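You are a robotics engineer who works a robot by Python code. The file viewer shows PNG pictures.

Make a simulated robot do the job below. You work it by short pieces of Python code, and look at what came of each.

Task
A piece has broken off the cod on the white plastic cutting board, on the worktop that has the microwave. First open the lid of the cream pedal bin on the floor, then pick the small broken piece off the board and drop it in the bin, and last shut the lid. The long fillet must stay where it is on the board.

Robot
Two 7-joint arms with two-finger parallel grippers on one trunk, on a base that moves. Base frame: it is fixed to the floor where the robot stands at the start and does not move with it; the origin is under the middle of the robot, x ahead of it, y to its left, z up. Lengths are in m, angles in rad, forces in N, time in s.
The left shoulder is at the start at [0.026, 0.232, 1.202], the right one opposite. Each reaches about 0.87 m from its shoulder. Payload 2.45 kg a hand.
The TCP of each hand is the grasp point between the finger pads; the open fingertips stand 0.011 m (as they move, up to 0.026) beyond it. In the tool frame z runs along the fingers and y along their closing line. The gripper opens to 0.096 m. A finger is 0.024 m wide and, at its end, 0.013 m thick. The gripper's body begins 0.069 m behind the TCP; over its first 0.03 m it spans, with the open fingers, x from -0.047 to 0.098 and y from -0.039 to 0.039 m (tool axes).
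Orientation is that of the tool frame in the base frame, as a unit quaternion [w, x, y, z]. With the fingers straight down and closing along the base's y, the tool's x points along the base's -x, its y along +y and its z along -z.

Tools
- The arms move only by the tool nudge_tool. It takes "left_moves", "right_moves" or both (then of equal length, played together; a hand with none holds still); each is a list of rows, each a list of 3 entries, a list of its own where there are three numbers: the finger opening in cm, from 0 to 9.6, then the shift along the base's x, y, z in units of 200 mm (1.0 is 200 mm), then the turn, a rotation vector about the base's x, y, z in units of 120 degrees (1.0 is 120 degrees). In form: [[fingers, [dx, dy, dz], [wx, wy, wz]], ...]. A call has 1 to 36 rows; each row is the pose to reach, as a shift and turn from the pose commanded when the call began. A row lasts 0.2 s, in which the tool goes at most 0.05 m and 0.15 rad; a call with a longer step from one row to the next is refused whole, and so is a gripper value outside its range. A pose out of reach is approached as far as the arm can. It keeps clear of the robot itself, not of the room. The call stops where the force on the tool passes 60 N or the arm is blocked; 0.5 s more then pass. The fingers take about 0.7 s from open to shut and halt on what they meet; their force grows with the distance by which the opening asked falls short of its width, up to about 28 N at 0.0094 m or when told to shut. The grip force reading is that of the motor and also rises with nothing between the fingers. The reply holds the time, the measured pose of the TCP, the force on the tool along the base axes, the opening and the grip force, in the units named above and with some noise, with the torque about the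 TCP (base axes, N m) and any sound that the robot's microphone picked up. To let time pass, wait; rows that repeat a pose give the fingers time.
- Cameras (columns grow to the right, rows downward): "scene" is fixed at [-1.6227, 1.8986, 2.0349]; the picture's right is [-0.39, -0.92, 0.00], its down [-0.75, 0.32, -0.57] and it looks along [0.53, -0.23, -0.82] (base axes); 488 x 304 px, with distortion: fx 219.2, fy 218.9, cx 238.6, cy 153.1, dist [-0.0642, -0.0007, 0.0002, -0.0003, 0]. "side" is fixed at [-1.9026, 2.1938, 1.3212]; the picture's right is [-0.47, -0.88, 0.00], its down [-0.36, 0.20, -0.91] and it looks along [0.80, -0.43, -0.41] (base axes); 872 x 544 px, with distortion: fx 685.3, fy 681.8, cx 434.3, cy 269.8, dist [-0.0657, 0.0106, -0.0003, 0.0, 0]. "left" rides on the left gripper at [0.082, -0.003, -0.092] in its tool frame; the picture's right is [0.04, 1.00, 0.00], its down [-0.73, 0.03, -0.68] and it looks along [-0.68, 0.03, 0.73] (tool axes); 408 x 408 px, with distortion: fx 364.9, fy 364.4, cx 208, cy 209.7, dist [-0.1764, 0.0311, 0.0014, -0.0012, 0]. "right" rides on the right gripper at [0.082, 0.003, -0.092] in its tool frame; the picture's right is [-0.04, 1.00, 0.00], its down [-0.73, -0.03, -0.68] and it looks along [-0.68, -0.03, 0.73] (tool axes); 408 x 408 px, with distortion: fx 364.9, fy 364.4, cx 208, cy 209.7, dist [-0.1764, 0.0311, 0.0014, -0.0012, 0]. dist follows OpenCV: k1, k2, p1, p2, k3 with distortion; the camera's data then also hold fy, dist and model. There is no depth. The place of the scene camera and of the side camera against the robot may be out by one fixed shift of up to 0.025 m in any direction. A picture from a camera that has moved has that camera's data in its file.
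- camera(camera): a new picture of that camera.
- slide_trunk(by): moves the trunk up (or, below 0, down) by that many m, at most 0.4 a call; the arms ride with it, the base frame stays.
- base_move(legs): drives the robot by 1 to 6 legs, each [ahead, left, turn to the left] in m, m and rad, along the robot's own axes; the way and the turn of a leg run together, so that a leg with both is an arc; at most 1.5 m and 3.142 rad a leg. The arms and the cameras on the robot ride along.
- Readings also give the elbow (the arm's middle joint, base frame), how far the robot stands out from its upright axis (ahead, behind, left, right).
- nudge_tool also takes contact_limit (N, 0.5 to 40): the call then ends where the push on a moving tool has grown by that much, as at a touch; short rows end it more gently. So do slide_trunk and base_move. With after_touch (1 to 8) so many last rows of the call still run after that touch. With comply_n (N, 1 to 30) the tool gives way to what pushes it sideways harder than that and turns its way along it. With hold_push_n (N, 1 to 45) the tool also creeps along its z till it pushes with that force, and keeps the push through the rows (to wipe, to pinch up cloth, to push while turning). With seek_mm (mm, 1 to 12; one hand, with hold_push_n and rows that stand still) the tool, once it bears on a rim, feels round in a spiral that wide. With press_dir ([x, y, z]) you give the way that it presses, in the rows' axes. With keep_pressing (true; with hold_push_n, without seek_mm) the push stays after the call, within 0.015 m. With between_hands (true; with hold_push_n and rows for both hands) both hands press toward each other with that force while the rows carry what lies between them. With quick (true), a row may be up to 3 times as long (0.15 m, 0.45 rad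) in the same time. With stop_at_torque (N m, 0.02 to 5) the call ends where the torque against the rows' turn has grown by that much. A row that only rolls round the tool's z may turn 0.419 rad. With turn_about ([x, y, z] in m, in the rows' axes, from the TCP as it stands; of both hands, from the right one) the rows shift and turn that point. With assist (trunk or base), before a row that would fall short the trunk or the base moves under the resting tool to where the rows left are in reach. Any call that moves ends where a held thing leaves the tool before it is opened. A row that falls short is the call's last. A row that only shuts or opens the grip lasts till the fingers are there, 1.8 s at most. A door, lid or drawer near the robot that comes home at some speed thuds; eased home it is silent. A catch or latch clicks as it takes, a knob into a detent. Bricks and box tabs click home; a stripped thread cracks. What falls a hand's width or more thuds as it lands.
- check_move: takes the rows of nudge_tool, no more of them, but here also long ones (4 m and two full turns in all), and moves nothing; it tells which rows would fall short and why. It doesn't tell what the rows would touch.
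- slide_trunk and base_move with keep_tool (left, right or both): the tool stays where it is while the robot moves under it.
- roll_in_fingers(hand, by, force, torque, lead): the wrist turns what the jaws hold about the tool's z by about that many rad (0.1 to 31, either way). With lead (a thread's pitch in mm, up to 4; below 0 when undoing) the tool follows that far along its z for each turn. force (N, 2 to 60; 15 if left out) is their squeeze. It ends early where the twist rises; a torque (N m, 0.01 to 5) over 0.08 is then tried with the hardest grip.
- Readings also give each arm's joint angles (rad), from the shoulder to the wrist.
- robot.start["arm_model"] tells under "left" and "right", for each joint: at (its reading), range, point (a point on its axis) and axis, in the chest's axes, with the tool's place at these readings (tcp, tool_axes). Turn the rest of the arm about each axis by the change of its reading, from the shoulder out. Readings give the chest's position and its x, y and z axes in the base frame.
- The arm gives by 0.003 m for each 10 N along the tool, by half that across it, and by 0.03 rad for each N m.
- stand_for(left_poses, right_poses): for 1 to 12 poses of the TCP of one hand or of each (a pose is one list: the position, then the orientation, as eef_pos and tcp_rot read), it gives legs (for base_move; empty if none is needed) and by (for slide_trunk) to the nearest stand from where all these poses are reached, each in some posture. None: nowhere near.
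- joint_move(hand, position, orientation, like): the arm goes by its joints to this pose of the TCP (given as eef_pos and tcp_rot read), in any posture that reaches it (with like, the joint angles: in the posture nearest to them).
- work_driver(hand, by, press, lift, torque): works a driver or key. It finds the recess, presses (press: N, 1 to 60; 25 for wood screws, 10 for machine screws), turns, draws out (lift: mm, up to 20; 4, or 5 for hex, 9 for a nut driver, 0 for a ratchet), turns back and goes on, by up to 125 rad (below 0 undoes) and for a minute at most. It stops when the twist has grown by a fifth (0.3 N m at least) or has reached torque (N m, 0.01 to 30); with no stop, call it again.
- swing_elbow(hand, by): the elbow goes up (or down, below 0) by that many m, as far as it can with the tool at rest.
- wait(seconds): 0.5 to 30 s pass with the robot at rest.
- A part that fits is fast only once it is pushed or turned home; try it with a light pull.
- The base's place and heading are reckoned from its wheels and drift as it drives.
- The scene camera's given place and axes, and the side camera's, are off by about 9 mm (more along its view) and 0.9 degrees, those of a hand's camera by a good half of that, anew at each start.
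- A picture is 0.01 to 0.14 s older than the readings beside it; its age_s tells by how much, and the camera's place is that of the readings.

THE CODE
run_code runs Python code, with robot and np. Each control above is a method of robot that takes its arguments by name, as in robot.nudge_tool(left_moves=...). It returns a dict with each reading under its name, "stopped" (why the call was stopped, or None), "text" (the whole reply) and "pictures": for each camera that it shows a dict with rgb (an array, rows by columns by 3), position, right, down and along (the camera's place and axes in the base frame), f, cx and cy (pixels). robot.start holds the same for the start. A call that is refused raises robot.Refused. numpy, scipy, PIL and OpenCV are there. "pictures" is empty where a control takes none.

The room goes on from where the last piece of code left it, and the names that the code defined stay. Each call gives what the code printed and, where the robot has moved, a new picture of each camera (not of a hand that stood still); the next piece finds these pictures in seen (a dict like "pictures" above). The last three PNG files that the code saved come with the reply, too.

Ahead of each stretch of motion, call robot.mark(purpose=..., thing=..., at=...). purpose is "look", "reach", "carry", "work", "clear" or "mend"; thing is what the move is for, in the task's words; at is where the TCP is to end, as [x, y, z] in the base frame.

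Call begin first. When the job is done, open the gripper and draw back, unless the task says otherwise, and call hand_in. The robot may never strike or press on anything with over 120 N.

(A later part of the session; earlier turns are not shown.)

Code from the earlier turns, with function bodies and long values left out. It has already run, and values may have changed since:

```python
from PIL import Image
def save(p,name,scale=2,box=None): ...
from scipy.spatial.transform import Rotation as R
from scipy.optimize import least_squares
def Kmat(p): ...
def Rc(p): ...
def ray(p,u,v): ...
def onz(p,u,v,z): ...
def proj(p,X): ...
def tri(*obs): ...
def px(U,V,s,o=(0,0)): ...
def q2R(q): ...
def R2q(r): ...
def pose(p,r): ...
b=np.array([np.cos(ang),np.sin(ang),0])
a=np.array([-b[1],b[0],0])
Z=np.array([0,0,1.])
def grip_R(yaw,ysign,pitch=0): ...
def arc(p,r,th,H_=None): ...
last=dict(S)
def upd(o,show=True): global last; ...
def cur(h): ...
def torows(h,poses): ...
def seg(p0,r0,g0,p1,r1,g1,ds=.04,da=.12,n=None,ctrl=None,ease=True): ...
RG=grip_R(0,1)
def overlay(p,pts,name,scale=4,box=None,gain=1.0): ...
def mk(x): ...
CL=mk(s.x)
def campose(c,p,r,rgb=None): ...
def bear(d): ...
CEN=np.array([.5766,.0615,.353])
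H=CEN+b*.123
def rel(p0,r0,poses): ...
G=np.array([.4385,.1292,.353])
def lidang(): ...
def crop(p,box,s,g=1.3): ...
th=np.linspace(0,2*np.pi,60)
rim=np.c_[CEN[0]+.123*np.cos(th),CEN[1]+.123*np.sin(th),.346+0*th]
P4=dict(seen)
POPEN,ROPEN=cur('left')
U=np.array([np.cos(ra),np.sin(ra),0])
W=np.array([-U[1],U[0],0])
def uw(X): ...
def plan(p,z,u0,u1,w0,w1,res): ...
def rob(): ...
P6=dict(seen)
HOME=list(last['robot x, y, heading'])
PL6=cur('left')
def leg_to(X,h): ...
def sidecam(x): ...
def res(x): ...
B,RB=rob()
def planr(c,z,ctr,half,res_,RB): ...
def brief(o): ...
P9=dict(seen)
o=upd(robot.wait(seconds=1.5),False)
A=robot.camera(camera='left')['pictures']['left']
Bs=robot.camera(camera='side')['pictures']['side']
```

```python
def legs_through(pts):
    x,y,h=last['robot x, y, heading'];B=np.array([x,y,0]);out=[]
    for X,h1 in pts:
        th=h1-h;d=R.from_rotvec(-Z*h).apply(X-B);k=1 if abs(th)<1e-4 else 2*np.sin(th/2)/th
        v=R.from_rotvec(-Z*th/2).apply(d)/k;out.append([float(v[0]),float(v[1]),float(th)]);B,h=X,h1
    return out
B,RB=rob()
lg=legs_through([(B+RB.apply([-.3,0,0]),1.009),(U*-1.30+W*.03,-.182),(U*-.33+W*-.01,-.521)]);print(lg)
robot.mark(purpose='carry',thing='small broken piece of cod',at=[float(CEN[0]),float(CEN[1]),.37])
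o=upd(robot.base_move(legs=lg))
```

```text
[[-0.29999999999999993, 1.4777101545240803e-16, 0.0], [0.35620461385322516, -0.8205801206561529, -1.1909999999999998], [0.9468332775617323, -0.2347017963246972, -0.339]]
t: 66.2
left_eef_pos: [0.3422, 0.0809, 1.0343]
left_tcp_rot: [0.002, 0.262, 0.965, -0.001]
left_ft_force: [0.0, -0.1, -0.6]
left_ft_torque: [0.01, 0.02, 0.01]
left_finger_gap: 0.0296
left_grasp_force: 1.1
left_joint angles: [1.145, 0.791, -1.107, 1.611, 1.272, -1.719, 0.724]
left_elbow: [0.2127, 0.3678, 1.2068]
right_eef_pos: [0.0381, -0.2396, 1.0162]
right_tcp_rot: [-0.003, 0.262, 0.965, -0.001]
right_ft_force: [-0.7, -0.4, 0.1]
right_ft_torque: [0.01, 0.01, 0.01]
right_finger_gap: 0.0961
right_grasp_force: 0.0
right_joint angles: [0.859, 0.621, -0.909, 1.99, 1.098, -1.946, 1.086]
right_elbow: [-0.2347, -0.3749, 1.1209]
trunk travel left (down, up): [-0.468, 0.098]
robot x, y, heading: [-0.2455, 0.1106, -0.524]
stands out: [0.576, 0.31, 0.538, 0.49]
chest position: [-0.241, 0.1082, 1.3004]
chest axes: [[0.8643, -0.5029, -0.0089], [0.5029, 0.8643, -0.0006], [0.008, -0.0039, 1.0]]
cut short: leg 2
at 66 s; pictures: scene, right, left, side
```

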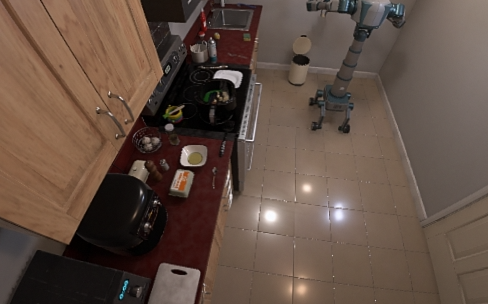

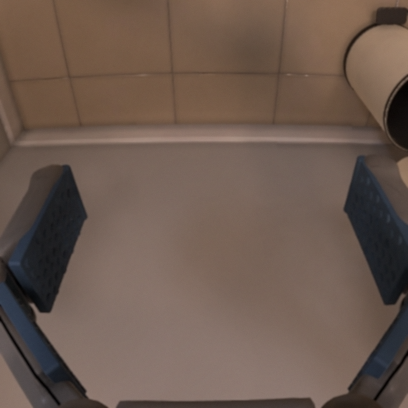

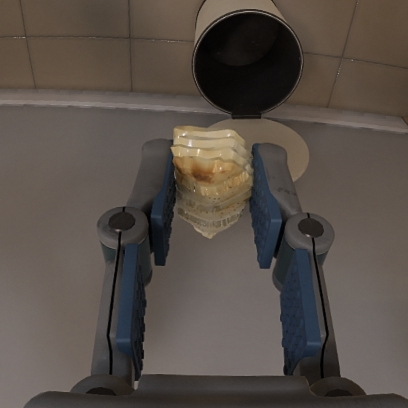

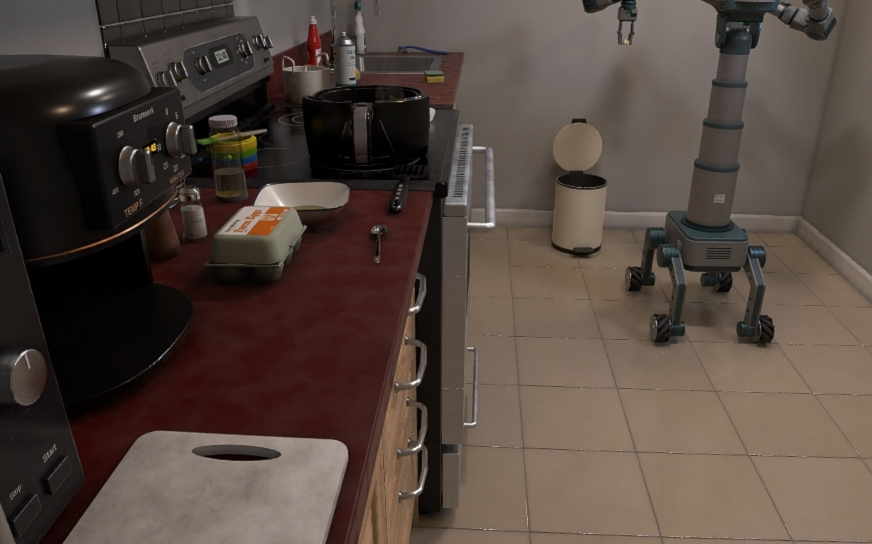

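```python
print(o['stopped'])
P10=dict(seen);L10=campose(CL,*cur('left'),P10['left']['rgb']);L6=campose(CL,*PL6,P6['left']['rgb'])
overlay(L10,rim,'a.png',7,(180,0,320,135),1.8)
overlay(L6,rim,'b.png',7,(190,0,340,120),1.8)
Image.fromarray(np.vstack([crop(L6,(0,20,408,100),3,1.7),crop(L10,(0,70,408,150),3,1.7)])).save('c.png')
```

```text
None
at 66 s; pictures: a.png, b.png, c.png
```

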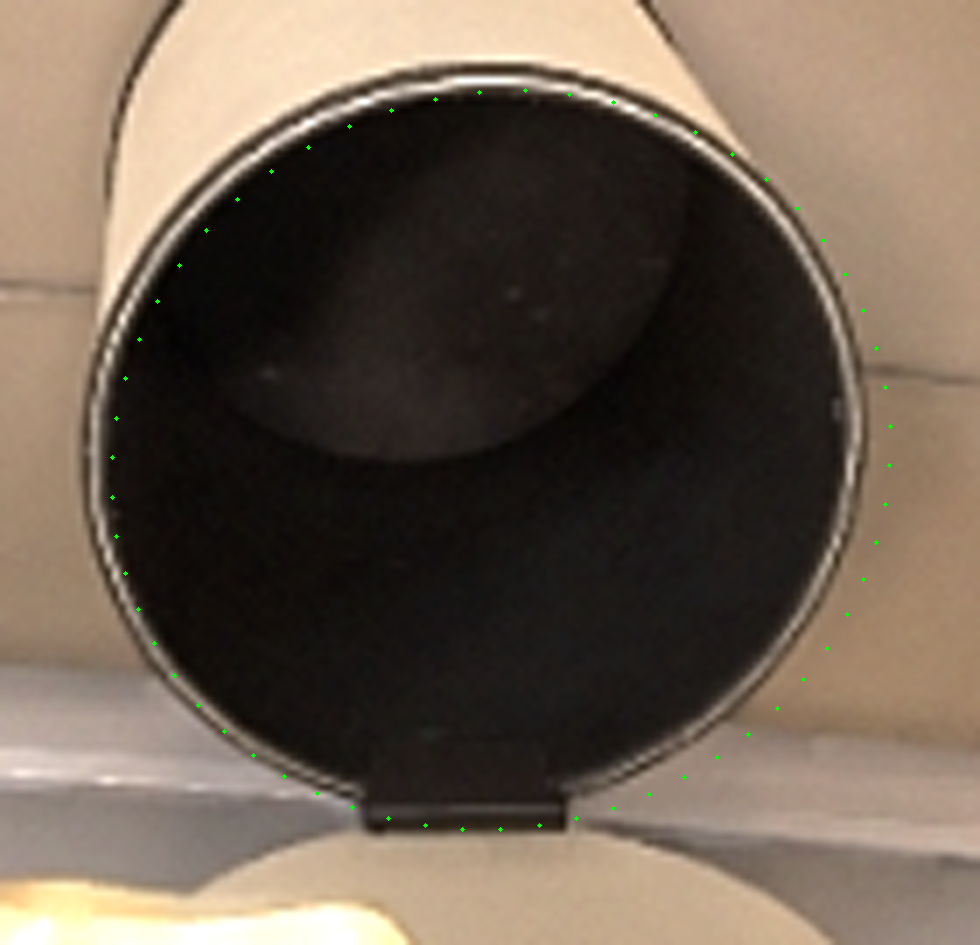

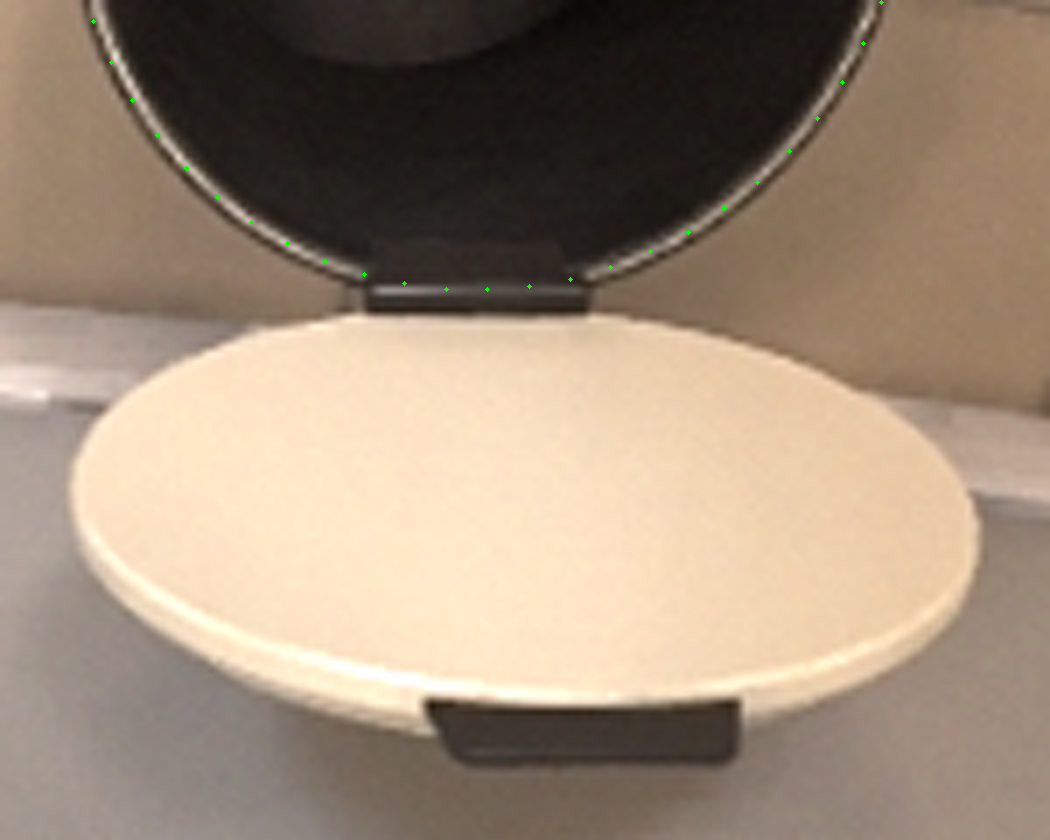

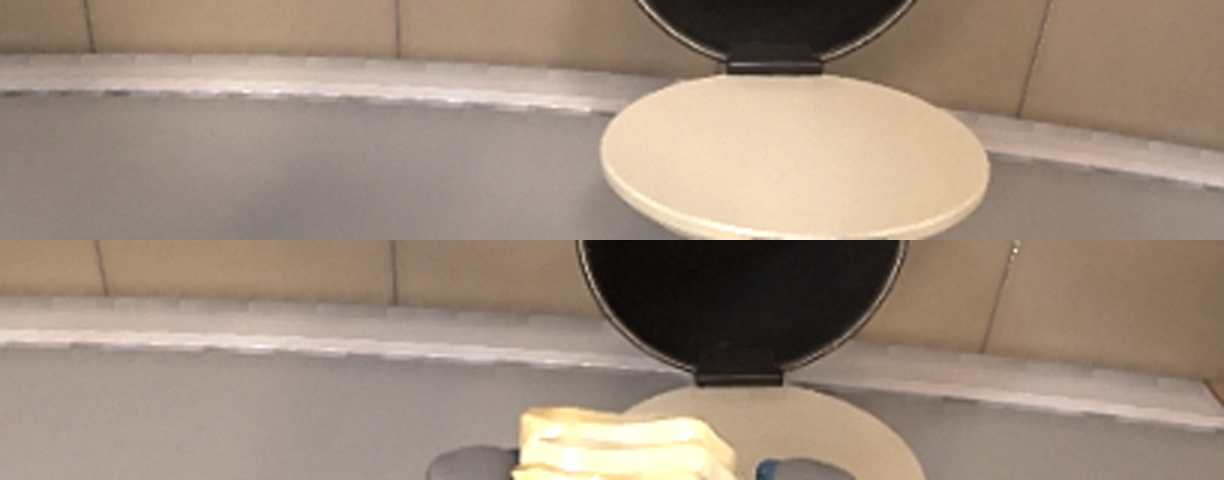

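```python
A6=np.array([onz(L6,*px(*q,3,(0,20)),0) for q in[(93,53),(399,58),(1020,118)]])
A10=np.array([onz(L10,*px(q[0],q[1]-240,3,(0,70)),0) for q in[(106,297),(394,305),(984,353)]])
print(A6,A10)
dpsi=np.arctan2(*(A10[2]-A10[0])[[1,0]])-np.arctan2(*(A6[2]-A6[0])[[1,0]]);print(np.degrees(dpsi))
h6=np.mean([onz(L6,*px(*q,7,(190,0)),.35) for q in[(366,292),(590,292)]],0);h10=np.mean([onz(L10,*px(*q,7,(180,0)),.35) for q in[(364,808),(568,808)]],0)
print(h6,h10,h10-h6)
OLD=dict(CEN=CEN.copy(),H=H.copy(),G=G.copy(),RG=RG,a=a.copy(),b=b.copy(),POPEN=POPEN.copy())
def setbin(shift,dpsi):
    global CEN,H,G,RG,a,b
    Q=R.from_rotvec(Z*dpsi);f=lambda X:OLD['H']+shift+Q.apply(X-OLD['H'])
    CEN,H,G=f(OLD['CEN']),f(OLD['H']),f(OLD['G']);RG=Q*OLD['RG'];a=Q.apply(OLD['a']);b=Q.apply(OLD['b']);return f
shift=h10-h6; f=setbin(shift,dpsi)
tb=f(np.array([HOME[0],HOME[1],0]))-W*.012-U*.005
lg=legs_through([(tb,HOME[2]+dpsi)]);print(lg)
o=upd(robot.base_move(legs=lg),False);brief(o);print(tb)
p,r=cur('left'); RDROP=arc(G,RG,90)[1]; DROP=CEN-b*.012;DROP[2]=.36
path=seg(p,r,2.88,DROP+Z*.4,RDROP,2.88,ctrl=DROP+Z*.6)
print(len(path),robot.check_move(left_moves=torows('left',path))['text'])
print(robot.stand_for(left_poses=[pose(DROP,RDROP)]+[pose(*arc(G,RG,t)) for t in (0,30,60,95)])['text'])
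```

```text
[[ 0.4349 -0.6236  0.    ]
 [ 0.6123 -0.3414  0.    ]
 [ 0.9702  0.2216  0.    ]] [[ 0.42   -0.6268  0.    ]
 [ 0.597  -0.3466  0.    ]
 [ 0.9573  0.217   0.    ]]
-0.1337038405720192
[0.6866 0.008  0.35  ] [0.6737 0.0041 0.35  ] [-0.013  -0.0038 -0.    ]
[[0.25160185637084237, 0.007166501868985103, 0.0006664277594566892]]
None {'left_eef_pos': [0.5603, -0.0371, 1.0341], 'left_tcp_rot': [0.001, 0.26, 0.966, -0.001], 'left_ft_force': [-0.4, -0.3, 0.0], 'left_ft_torque': [0.04, 0.02, 0.0], 'left_finger_gap': 0.0296, 'left_grasp_force': 1.6, 'left_elbow': [0.4274, 0.2559, 1.2054], 'robot x, y, heading': [-0.0303, -0.0043, -0.521], 'stands out': [0.577, 0.312, 0.538, 0.49]}
[-0.024 -0.009  0.   ]
13 every row is in reach
legs: [[0.0, 0.075, 0.0]]
by: -0.4
at 68 s; pictures: scene, right, left, side
```

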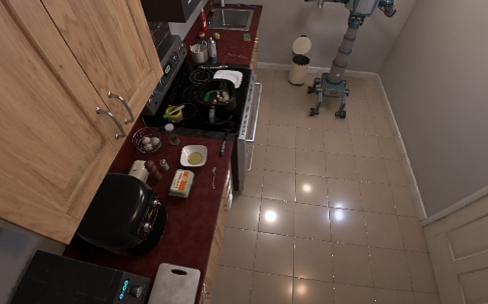

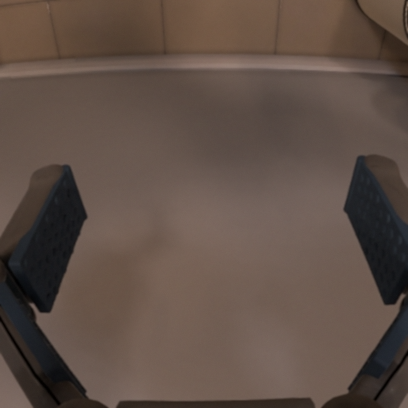

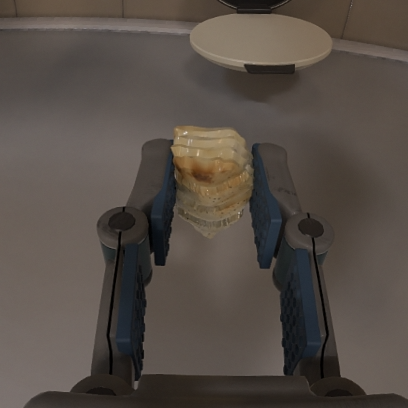

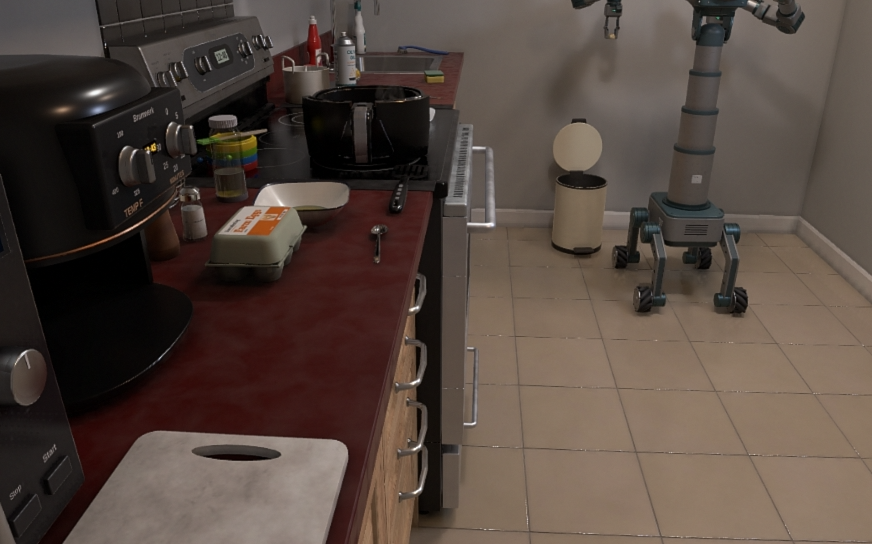

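```python
P11=dict(seen);L11=campose(CL,*cur('left'),P11['left']['rgb'])
for n,ps in [('drop',pose(DROP,RDROP))]+[(t,pose(*arc(G,RG,t))) for t in (0,25,30,45,60,75,95)]:
    print(n,robot.stand_for(left_poses=[ps,pose(G,RG)])['text'].replace('\n',' '))
def rimpts(): return np.c_[CEN[0]+.123*np.cos(th),CEN[1]+.123*np.sin(th),.346+0*th]
def tabpts(t): return np.array([arc(CEN-b*dd+a*ww,RG,t)[0] for dd,ww in[(.1205,.038),(.1443,.033),(.1443,-.033),(.1205,-.038)]])
overlay(L11,np.r_[rimpts(),tabpts(94.5)],'a.png',7,(180,0,345,90),1.8)
```

```text
drop legs: [] by: -0.4
0 legs: [[0.0, 0.075, 0.0]] by: -0.4
25 legs: [] by: -0.4
30 legs: [] by: -0.4
45 legs: [] by: -0.4
60 legs: [] by: -0.4
75 legs: [] by: -0.4
95 legs: [[0.075, 0.0, 0.0]] by: -0.4
at 68 s; pictures: scene, side, a.png
```

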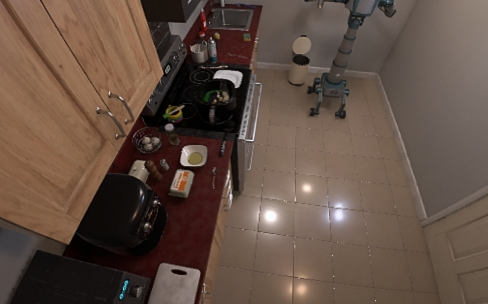

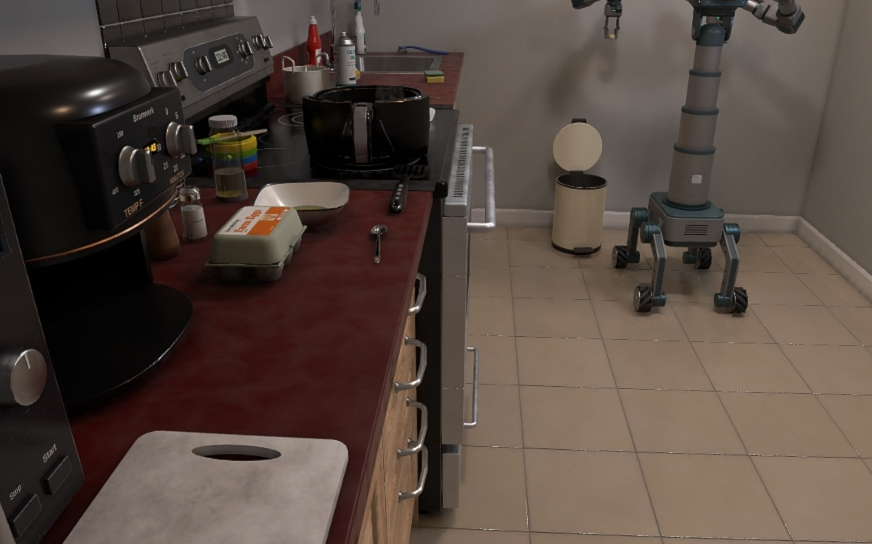

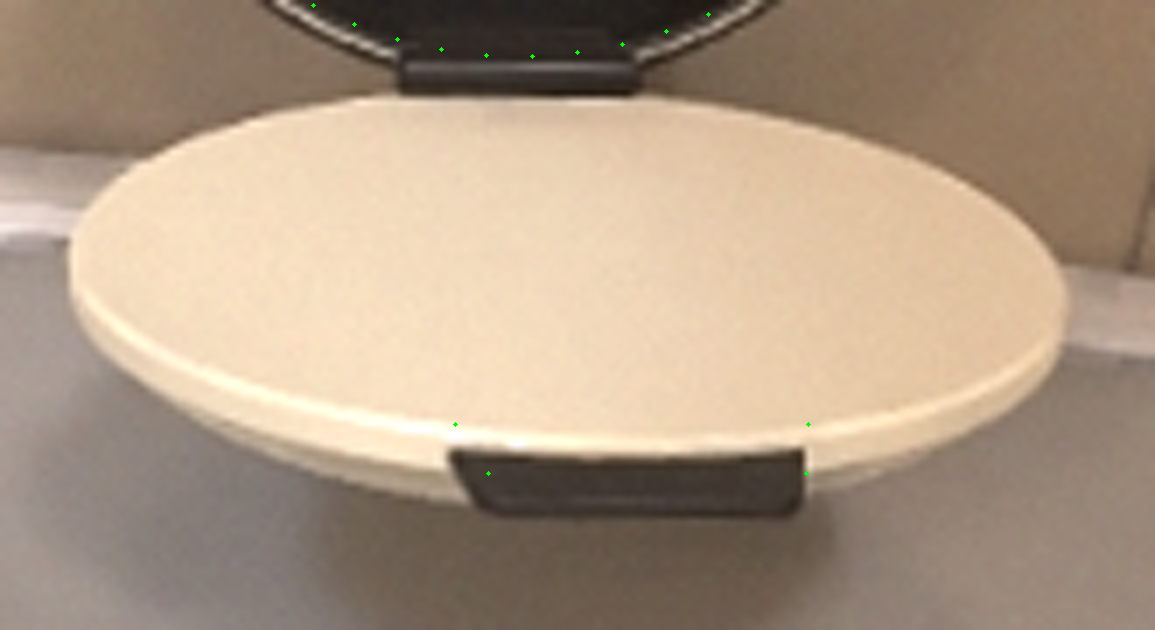

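```python
h11=np.mean([onz(L11,*px(*q,7,(180,0)),.35) for q in[(399,68),(641,68)]],0);print(h11-h6)
shift=h11-h6;f=setbin(shift,dpsi)
RDROP=arc(G,RG,90)[1]; DROP=CEN-b*.012;DROP[2]=.35
robot.mark(purpose='carry',thing='small broken piece of cod',at=[float(v) for v in DROP])
p,r=cur('left')
path=seg(p,r,2.88,DROP+Z*.4,RDROP,2.88,ctrl=DROP+Z*.6,n=14)
o=upd(robot.nudge_tool(left_moves=torows('left',path)),False);brief(o)
if not o['stopped'] and np.linalg.norm(cur('left')[0]-DROP-Z*.4)<.01:
    o=upd(robot.slide_trunk(by=-.4))
print(DROP)
```

```text
[-0.0103 -0.0052 -0.    ]
None {'left_eef_pos': [0.556, 0.0615, 0.7514], 'left_tcp_rot': [0.001, 0.848, 0.53, -0.003], 'left_ft_force': [0.3, 0.4, -0.2], 'left_ft_torque': [0.03, 0.0, 0.02], 'left_finger_gap': 0.0296, 'left_grasp_force': 1.4, 'left_elbow': [0.3821, 0.279, 1.1217], 'robot x, y, heading': [-0.0303, -0.0044, -0.521], 'stands out': [0.524, 0.312, 0.528, 0.489]}
t: 77.2
left_eef_pos: [0.5554, 0.0634, 0.3509]
left_tcp_rot: [-0.002, 0.848, 0.53, -0.001]
left_ft_force: [-0.6, 0.2, -0.8]
left_ft_torque: [-0.01, -0.02, -0.03]
left_finger_gap: 0.0296
left_grasp_force: 1.6
left_joint angles: [0.803, 0.909, -0.899, 1.595, 0.908, -1.229, -0.941]
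left_elbow: [0.3979, 0.3082, 0.6865]
right_eef_pos: [0.2571, -0.3572, 0.6166]
right_tcp_rot: [-0.002, 0.259, 0.966, -0.002]
right_ft_force: [0.6, 0.2, -0.4]
right_ft_torque: [0.04, -0.02, 0.02]
right_finger_gap: 0.0961
right_grasp_force: 0.1
right_joint angles: [1.185, 0.689, -0.887, 2.297, 1.143, -2.016, 1.295]
right_elbow: [0.0235, -0.5384, 0.7028]
trunk travel left (down, up): [-0.068, 0.498]
robot x, y, heading: [-0.0302, -0.0044, -0.521]
stands out: [0.522, 0.312, 0.569, 0.51]
chest position: [0.053, -0.053, 0.9003]
chest axes: [[0.7844, -0.4539, -0.4228], [0.5005, 0.8657, -0.0009], [0.3664, -0.2109, 0.9062]]
[0.5556 0.0618 0.35  ]
at 77 s; pictures: scene, right, left, side
```

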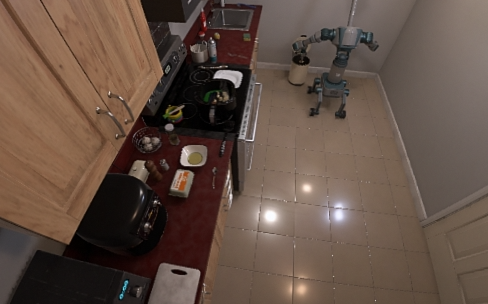

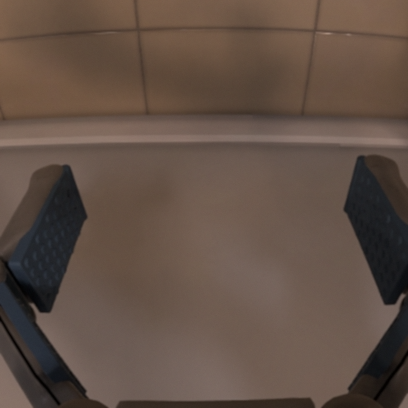

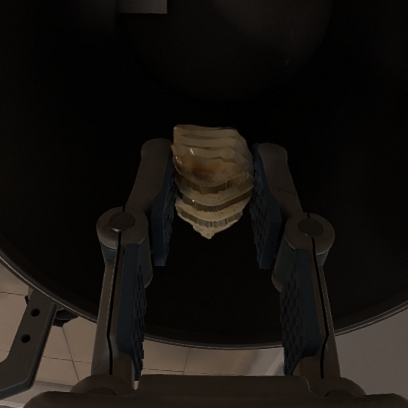

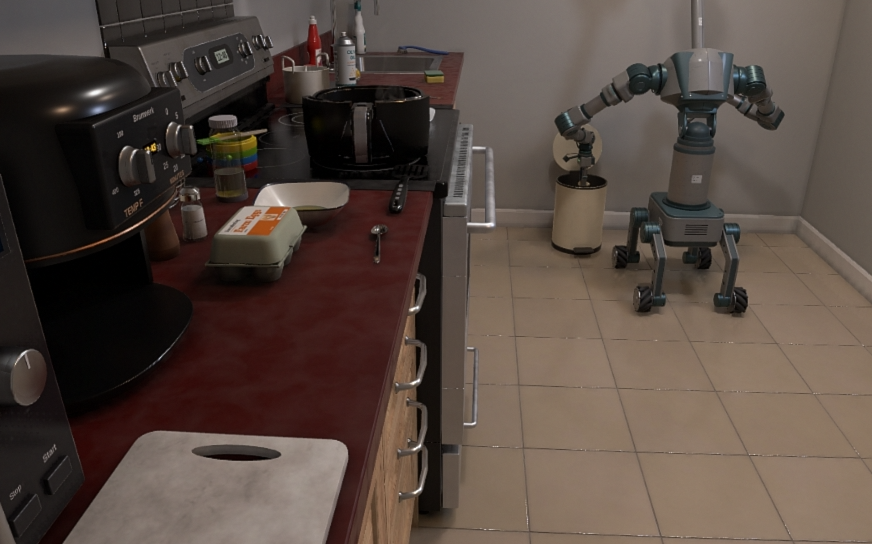

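```python
robot.mark(purpose='clear',thing='small broken piece of cod',at=[float(v) for v in DROP])
o=upd(robot.nudge_tool(left_moves=[[6.0,[0,0,0],[0,0,0]]]))
A=robot.camera(camera='left')['pictures']['left']
overlay(campose(CL,*cur('left'),A['rgb']),[],'a.png',2.5,None,3)
```

```text
t: 78.0
left_eef_pos: [0.5536, 0.0636, 0.3508]
left_tcp_rot: [0.001, 0.848, 0.529, 0.0]
left_ft_force: [0.4, 0.1, 0.7]
left_mean force: [0.12, 0.21, -0.43]
left_ft_torque: [0.03, 0.03, 0.01]
left_finger_gap: 0.0599
left_grasp_force: 0.1
left_joint angles: [0.798, 0.911, -0.897, 1.6, 0.901, -1.218, -0.937]
left_elbow: [0.3933, 0.3133, 0.687]
right_eef_pos: [0.2568, -0.3566, 0.6163]
right_tcp_rot: [-0.003, 0.259, 0.966, -0.002]
right_ft_force: [0.2, 1.0, -0.4]
right_mean force: [0.1, -0.04, 0.07]
right_ft_torque: [-0.02, -0.03, -0.01]
right_finger_gap: 0.0961
right_grasp_force: 0.1
right_joint angles: [1.183, 0.689, -0.887, 2.295, 1.141, -2.016, 1.295]
right_elbow: [0.0237, -0.5405, 0.7026]
left joints allow a turn about the tool's z of: [2.094, -5.236]
trunk travel left (down, up): [-0.068, 0.498]
robot x, y, heading: [-0.0303, -0.0044, -0.521]
stands out: [0.52, 0.312, 0.569, 0.51]
chest position: [0.0529, -0.0529, 0.9003]
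chest axes: [[0.7843, -0.4539, -0.4229], [0.5005, 0.8657, -0.0009], [0.3665, -0.211, 0.9062]]
at 78 s; pictures: scene, left, side, a.png
```

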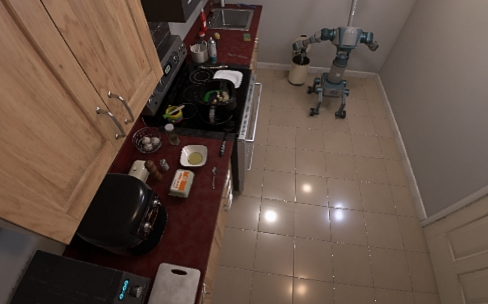

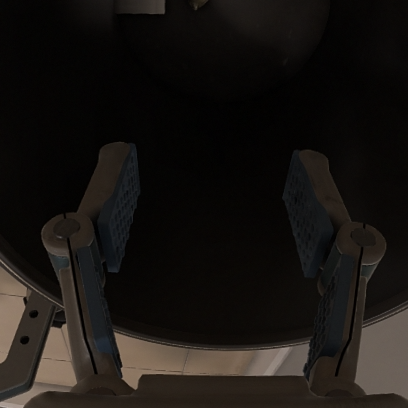

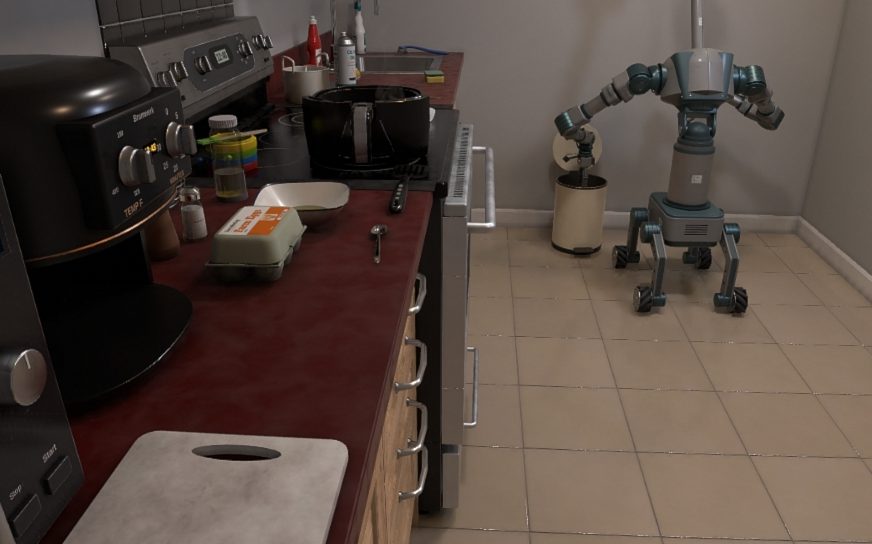

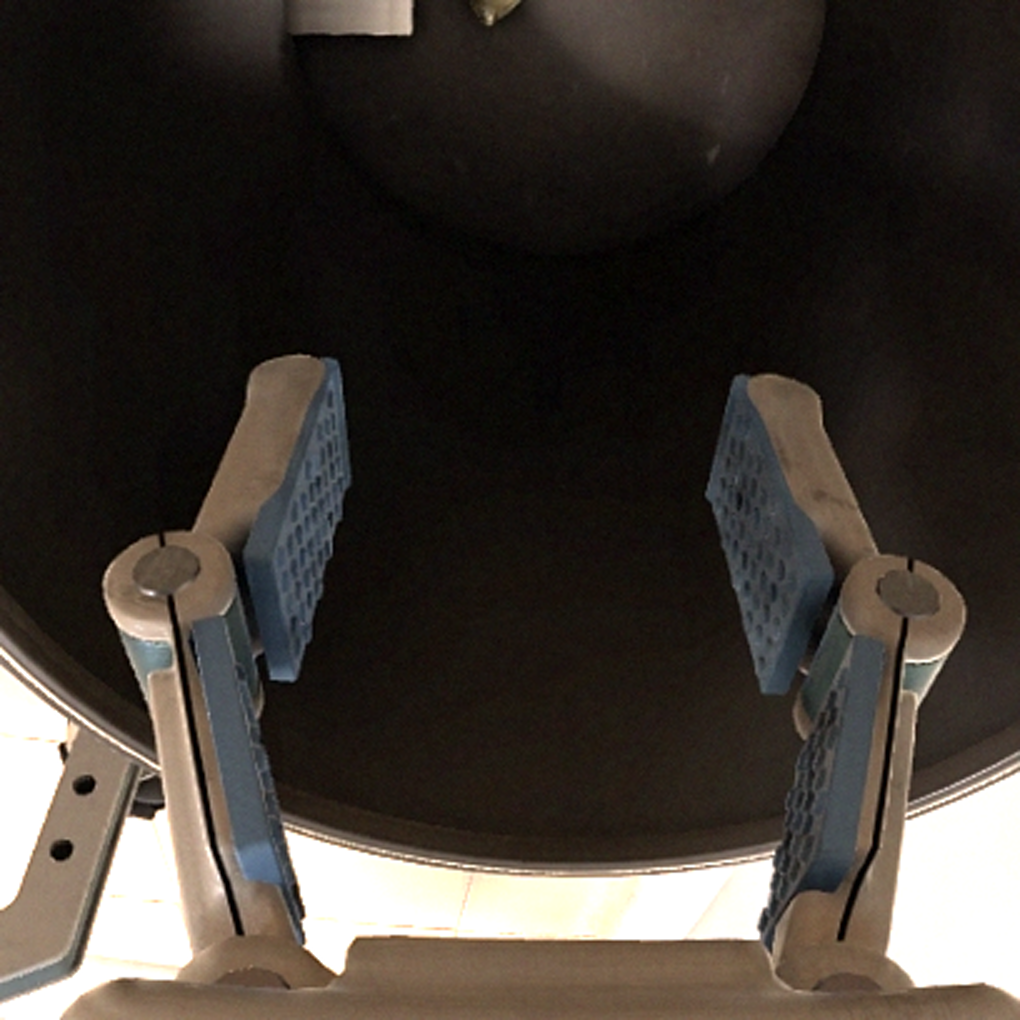

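```python
GO,RO=arc(G,RG,94.8); PO=GO-RO.apply([0,0,.04])
p,r=cur('left'); m=DROP+b*.02;m[2]=.56;cc=DROP+b*.03;cc[2]=.70
path=seg(p,r,6,m,r,5.2,n=6,ease=False)+seg(m,r,5.2,PO,RO,4.5,ctrl=cc,n=8,ease=False)
c=robot.check_move(left_moves=torows('left',path+[(GO,RO,3)]+[(*arc(G,RG,t),0) for t in np.arange(90,-1,-5)]));print(c['text'])
if 'every row' in c['text']:
    robot.mark(purpose='reach',thing='lid of the cream pedal bin',at=[float(v) for v in GO])
    o=upd(robot.nudge_tool(left_moves=torows('left',path)));print(PO)
    A=robot.camera(camera='left')['pictures']['left'];L12=campose(CL,*cur('left'),A['rgb'])
    overlay(L12,np.r_[rimpts(),tabpts(94.8)],'a.png',4,(0,0,300,260),2.2)
```

```text
every row is in reach
t: 81.5
left_eef_pos: [0.7074, -0.0119, 0.6642]
left_tcp_rot: [-0.04, 0.848, 0.528, -0.024]
left_ft_force: [0.1, 0.2, -0.2]
left_ft_torque: [-0.02, -0.01, 0.01]
left_finger_gap: 0.044
left_grasp_force: 0.1
left_joint angles: [1.642, 0.796, -1.004, 1.304, 1.283, -1.861, -1.091]
left_elbow: [0.5055, 0.2144, 0.814]
right_eef_pos: [0.2573, -0.3567, 0.6159]
right_tcp_rot: [-0.003, 0.259, 0.966, -0.002]
right_ft_force: [-0.2, -0.2, 0.0]
right_ft_torque: [0.02, -0.01, -0.01]
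right_finger_gap: 0.0961
right_grasp_force: 0.0
right_joint angles: [1.183, 0.689, -0.887, 2.297, 1.141, -2.018, 1.295]
right_elbow: [0.0237, -0.5405, 0.7026]
left joints allow a turn about the tool's z of: [1.92, -4.189]
trunk travel left (down, up): [-0.068, 0.498]
robot x, y, heading: [-0.0303, -0.0044, -0.521]
stands out: [0.71, 0.311, 0.537, 0.51]
chest position: [0.0534, -0.0539, 0.8989]
chest axes: [[0.7838, -0.4536, -0.4241], [0.5006, 0.8657, -0.0008], [0.3675, -0.2117, 0.9056]]
[ 0.7043 -0.0108  0.6644]
at 82 s; pictures: scene, left, side, a.png
```

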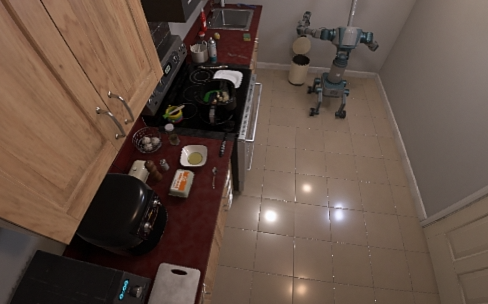

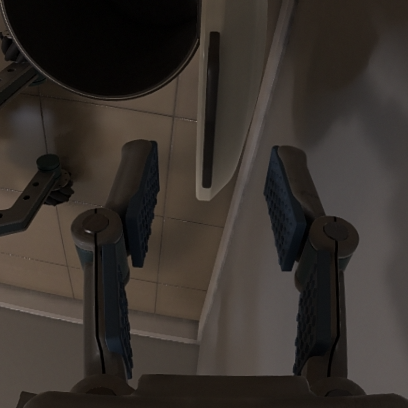

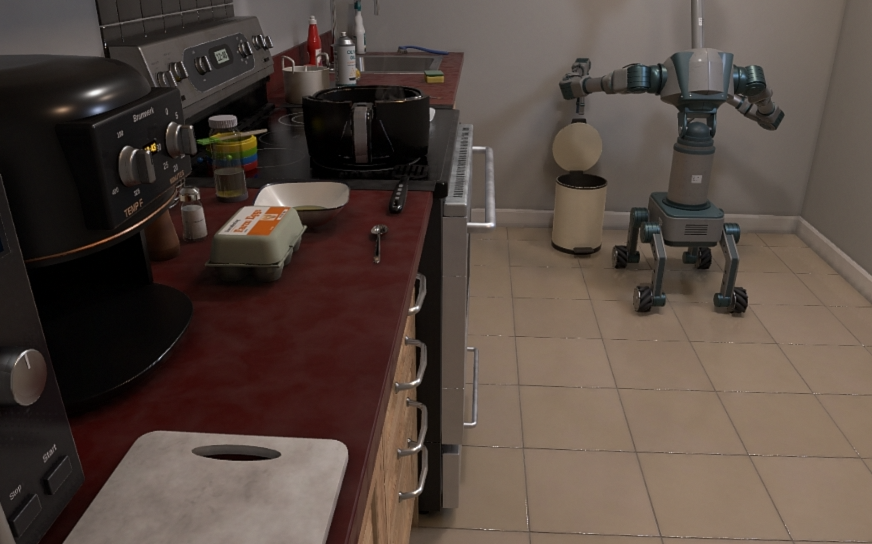

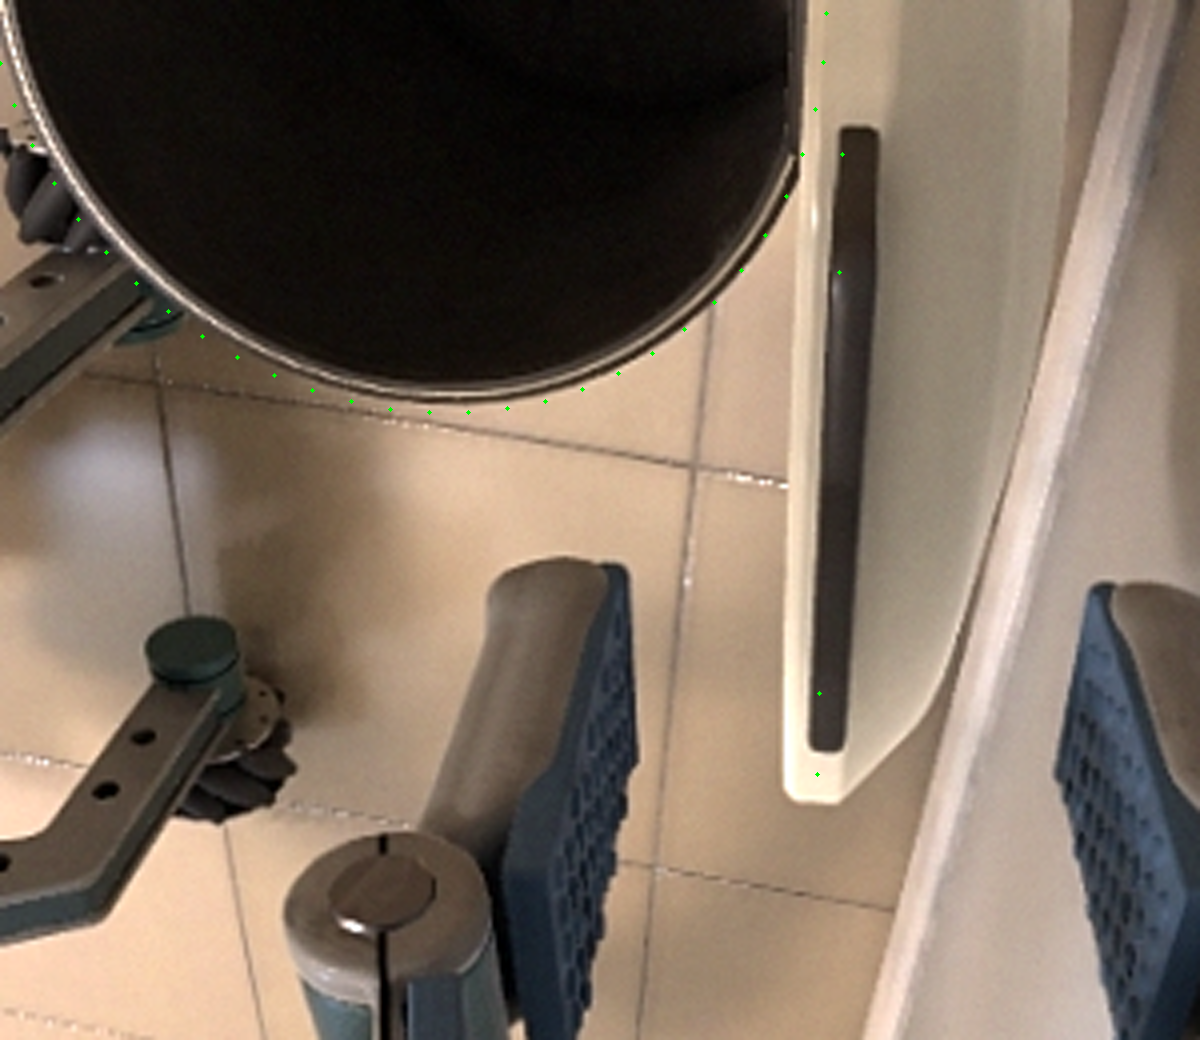

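```python
# tab in the tool frame: near root and far corner, relative to the middle of its edge
Mt=np.array([[.0385,0,.0239],[-.0318,0,0]])
def tabfit(obs): 
    s=least_squares(lambda x:(proj(CL,Mt+x)-obs).ravel(),[0,0,.03]);return s.x,s.fun
print('first grasp',tabfit([(218.5,65),(210,246)]))
print('release',tabfit([(227,63),(217,243.5)]))
t12,_=tabfit([px(859,126,4),px(826,751,4)]);print('now',t12,_)
p,r=cur('left'); X=p+r.apply(t12); Xm=arc(CEN-b*.1443,RG,94.8)[0]; print(X,Xm,(X-Xm)@a,(X-Xm)@b,(X-Xm)[2])
```

```text
first grasp (array([0.0003, 0.0002, 0.0116]), array([-0.0223, -0.001 ,  0.0267,  0.0013]))
release (array([0.0008, 0.0032, 0.0127]), array([-0.0916, -0.0046,  0.1097,  0.0063]))
now [ 0.002  -0.0012  0.0494] [-0.8799 -0.0356  1.0043  0.0411]
[ 0.7031 -0.0075  0.6152] [ 0.7005 -0.0092  0.615 ] 0.002750401457809719 0.0015834457438641436 0.00012672043420280943
at 82 s; pictures: none, as the robot has not moved
```

```python
p,r=cur('left'); tg=p+r.apply([.002,-.0015,.037])
o=upd(robot.nudge_tool(left_moves=torows('left',seg(p,r,4.4,tg,r,2.4,n=4)+[(tg,r,0)])),False);brief(o)
A=robot.camera(camera='left')['pictures']['left']
Image.fromarray(np.hstack([crop(P4['left'],(130,30,290,280),4,2),crop(A,(130,30,290,280),4,2)])).save('a.png')
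```

```text
None {'left_eef_pos': [0.7037, -0.0066, 0.627], 'left_tcp_rot': [-0.036, 0.848, 0.529, -0.023], 'left_ft_force': [1.8, 1.6, 1.3], 'left_ft_torque': [0.01, -0.04, -0.01], 'left_finger_gap': 0.0052, 'left_grasp_force': 26.9, 'left_elbow': [0.5006, 0.2212, 0.7997], 'robot x, y, heading': [-0.0303, -0.0043, -0.521], 'stands out': [0.702, 0.311, 0.542, 0.51]}
at 83 s; pictures: scene, left, side, a.png
```

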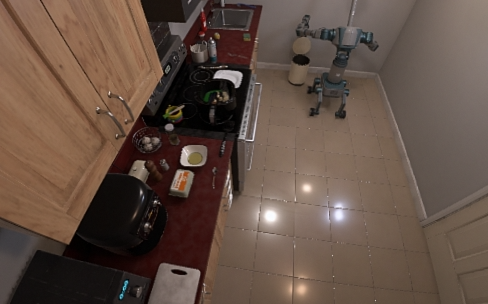

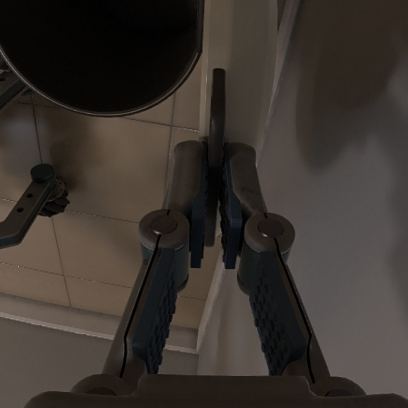

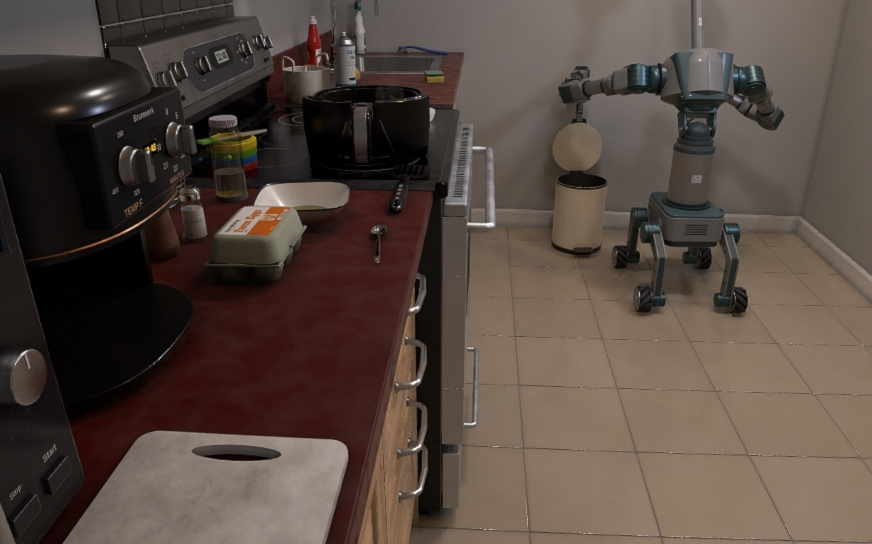

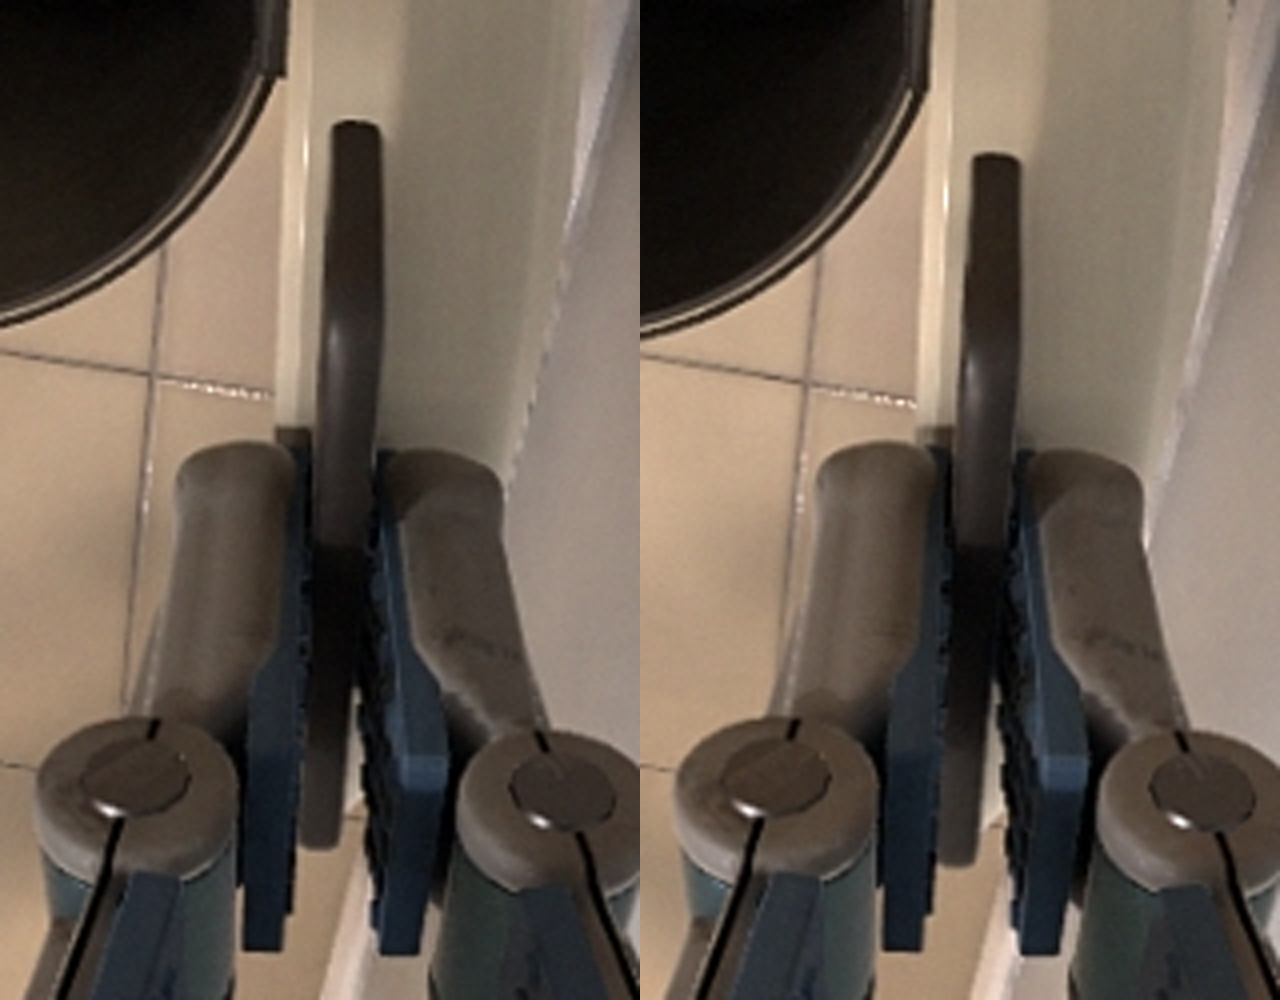

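```python
robot.mark(purpose='work',thing='lid of the cream pedal bin',at=[float(v) for v in G])
ts=[92.5,89]+list(np.arange(84,13,-5))+[10,7,4.5,2.8,1.8,1.0]
rows=rel(*arc(G,RG,94.6),[(*arc(G,RG,t),0) for t in ts])
c=robot.check_move(left_moves=rows);print(c['text'])
if 'every row' in c['text']:
    o=upd(robot.nudge_tool(left_moves=rows))
    print('tool force',cur('left')[1].inv().apply(o['left_ft_force']),lidang())
```

```text
every row is in reach
t: 88.3
left_eef_pos: [0.4279, 0.1288, 0.3604]
left_tcp_rot: [0.593, 0.608, 0.379, 0.367]
left_ft_force: [-2.4, 1.5, 0.0]
left_ft_torque: [0.05, 0.02, -0.32]
left_finger_gap: 0.0052
left_grasp_force: 26.6
left_joint angles: [0.403, 0.876, -1.489, 1.447, -1.531, -1.529, 1.0]
left_elbow: [0.2967, 0.3528, 0.6497]
right_eef_pos: [0.2572, -0.3565, 0.6161]
right_tcp_rot: [-0.003, 0.259, 0.966, -0.002]
right_ft_force: [-0.1, -1.9, -0.7]
right_ft_torque: [-0.01, 0.03, 0.01]
right_finger_gap: 0.0961
right_grasp_force: 0.1
right_joint angles: [1.182, 0.689, -0.888, 2.29, 1.14, -2.014, 1.29]
right_elbow: [0.0238, -0.5383, 0.7021]
left joints allow a turn about the tool's z of: [4.014, -1.92]
trunk travel left (down, up): [-0.068, 0.498]
robot x, y, heading: [-0.0304, -0.0044, -0.521]
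stands out: [0.47, 0.312, 0.547, 0.51]
chest position: [0.051, -0.0514, 0.9]
chest axes: [[0.785, -0.4543, -0.4211], [0.5005, 0.8657, -0.0009], [0.3649, -0.21, 0.907]]
tool force [ 0.2811 -0.0751 -2.8152] 1.510577670296607
at 88 s; pictures: scene, left, side
```

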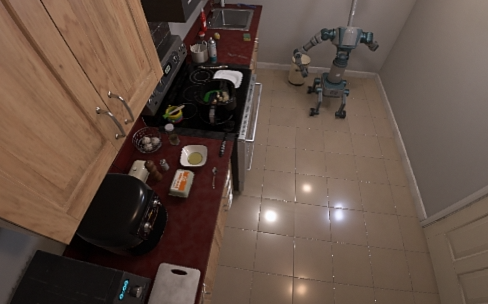

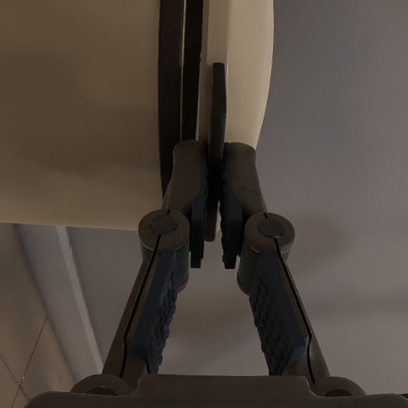

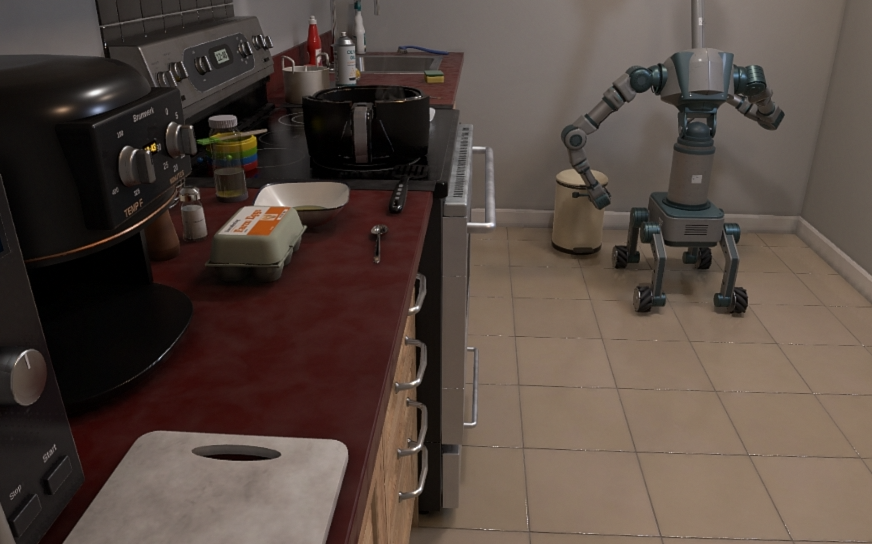

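```python
rows=rel(*arc(G,RG,1.5),[(*arc(G,RG,t),0) for t in (1.1,.7,.3,0,-.2)])
o=upd(robot.nudge_tool(left_moves=rows,contact_limit=6));print(lidang())
```

```text
t: 89.6
left_eef_pos: [0.4281, 0.127, 0.3532]
left_tcp_rot: [0.604, 0.598, 0.371, 0.373]
left_ft_force: [-3.0, 1.4, 2.5]
left_ft_torque: [0.06, 0.03, 0.0]
left_finger_gap: 0.0052
left_grasp_force: 26.8
left_joint angles: [0.403, 0.836, -1.485, 1.37, -1.553, -1.553, 1.037]
left_elbow: [0.2921, 0.3433, 0.6413]
right_eef_pos: [0.257, -0.3566, 0.6162]
right_tcp_rot: [-0.003, 0.259, 0.966, -0.002]
right_ft_force: [0.8, 0.6, -0.2]
right_ft_torque: [0.0, 0.01, 0.04]
right_finger_gap: 0.0961
right_grasp_force: 0.0
right_joint angles: [1.182, 0.689, -0.888, 2.29, 1.14, -2.012, 1.29]
right_elbow: [0.0238, -0.5383, 0.7021]
left joints allow a turn about the tool's z of: [4.014, -1.92]
trunk travel left (down, up): [-0.068, 0.498]
robot x, y, heading: [-0.0303, -0.0044, -0.521]
stands out: [0.469, 0.312, 0.536, 0.51]
chest position: [0.0507, -0.0515, 0.9001]
chest axes: [[0.7853, -0.4543, -0.4207], [0.5005, 0.8657, -0.0006], [0.3645, -0.2101, 0.9072]]
0.037062694373477284
at 90 s; pictures: scene, left, side
```

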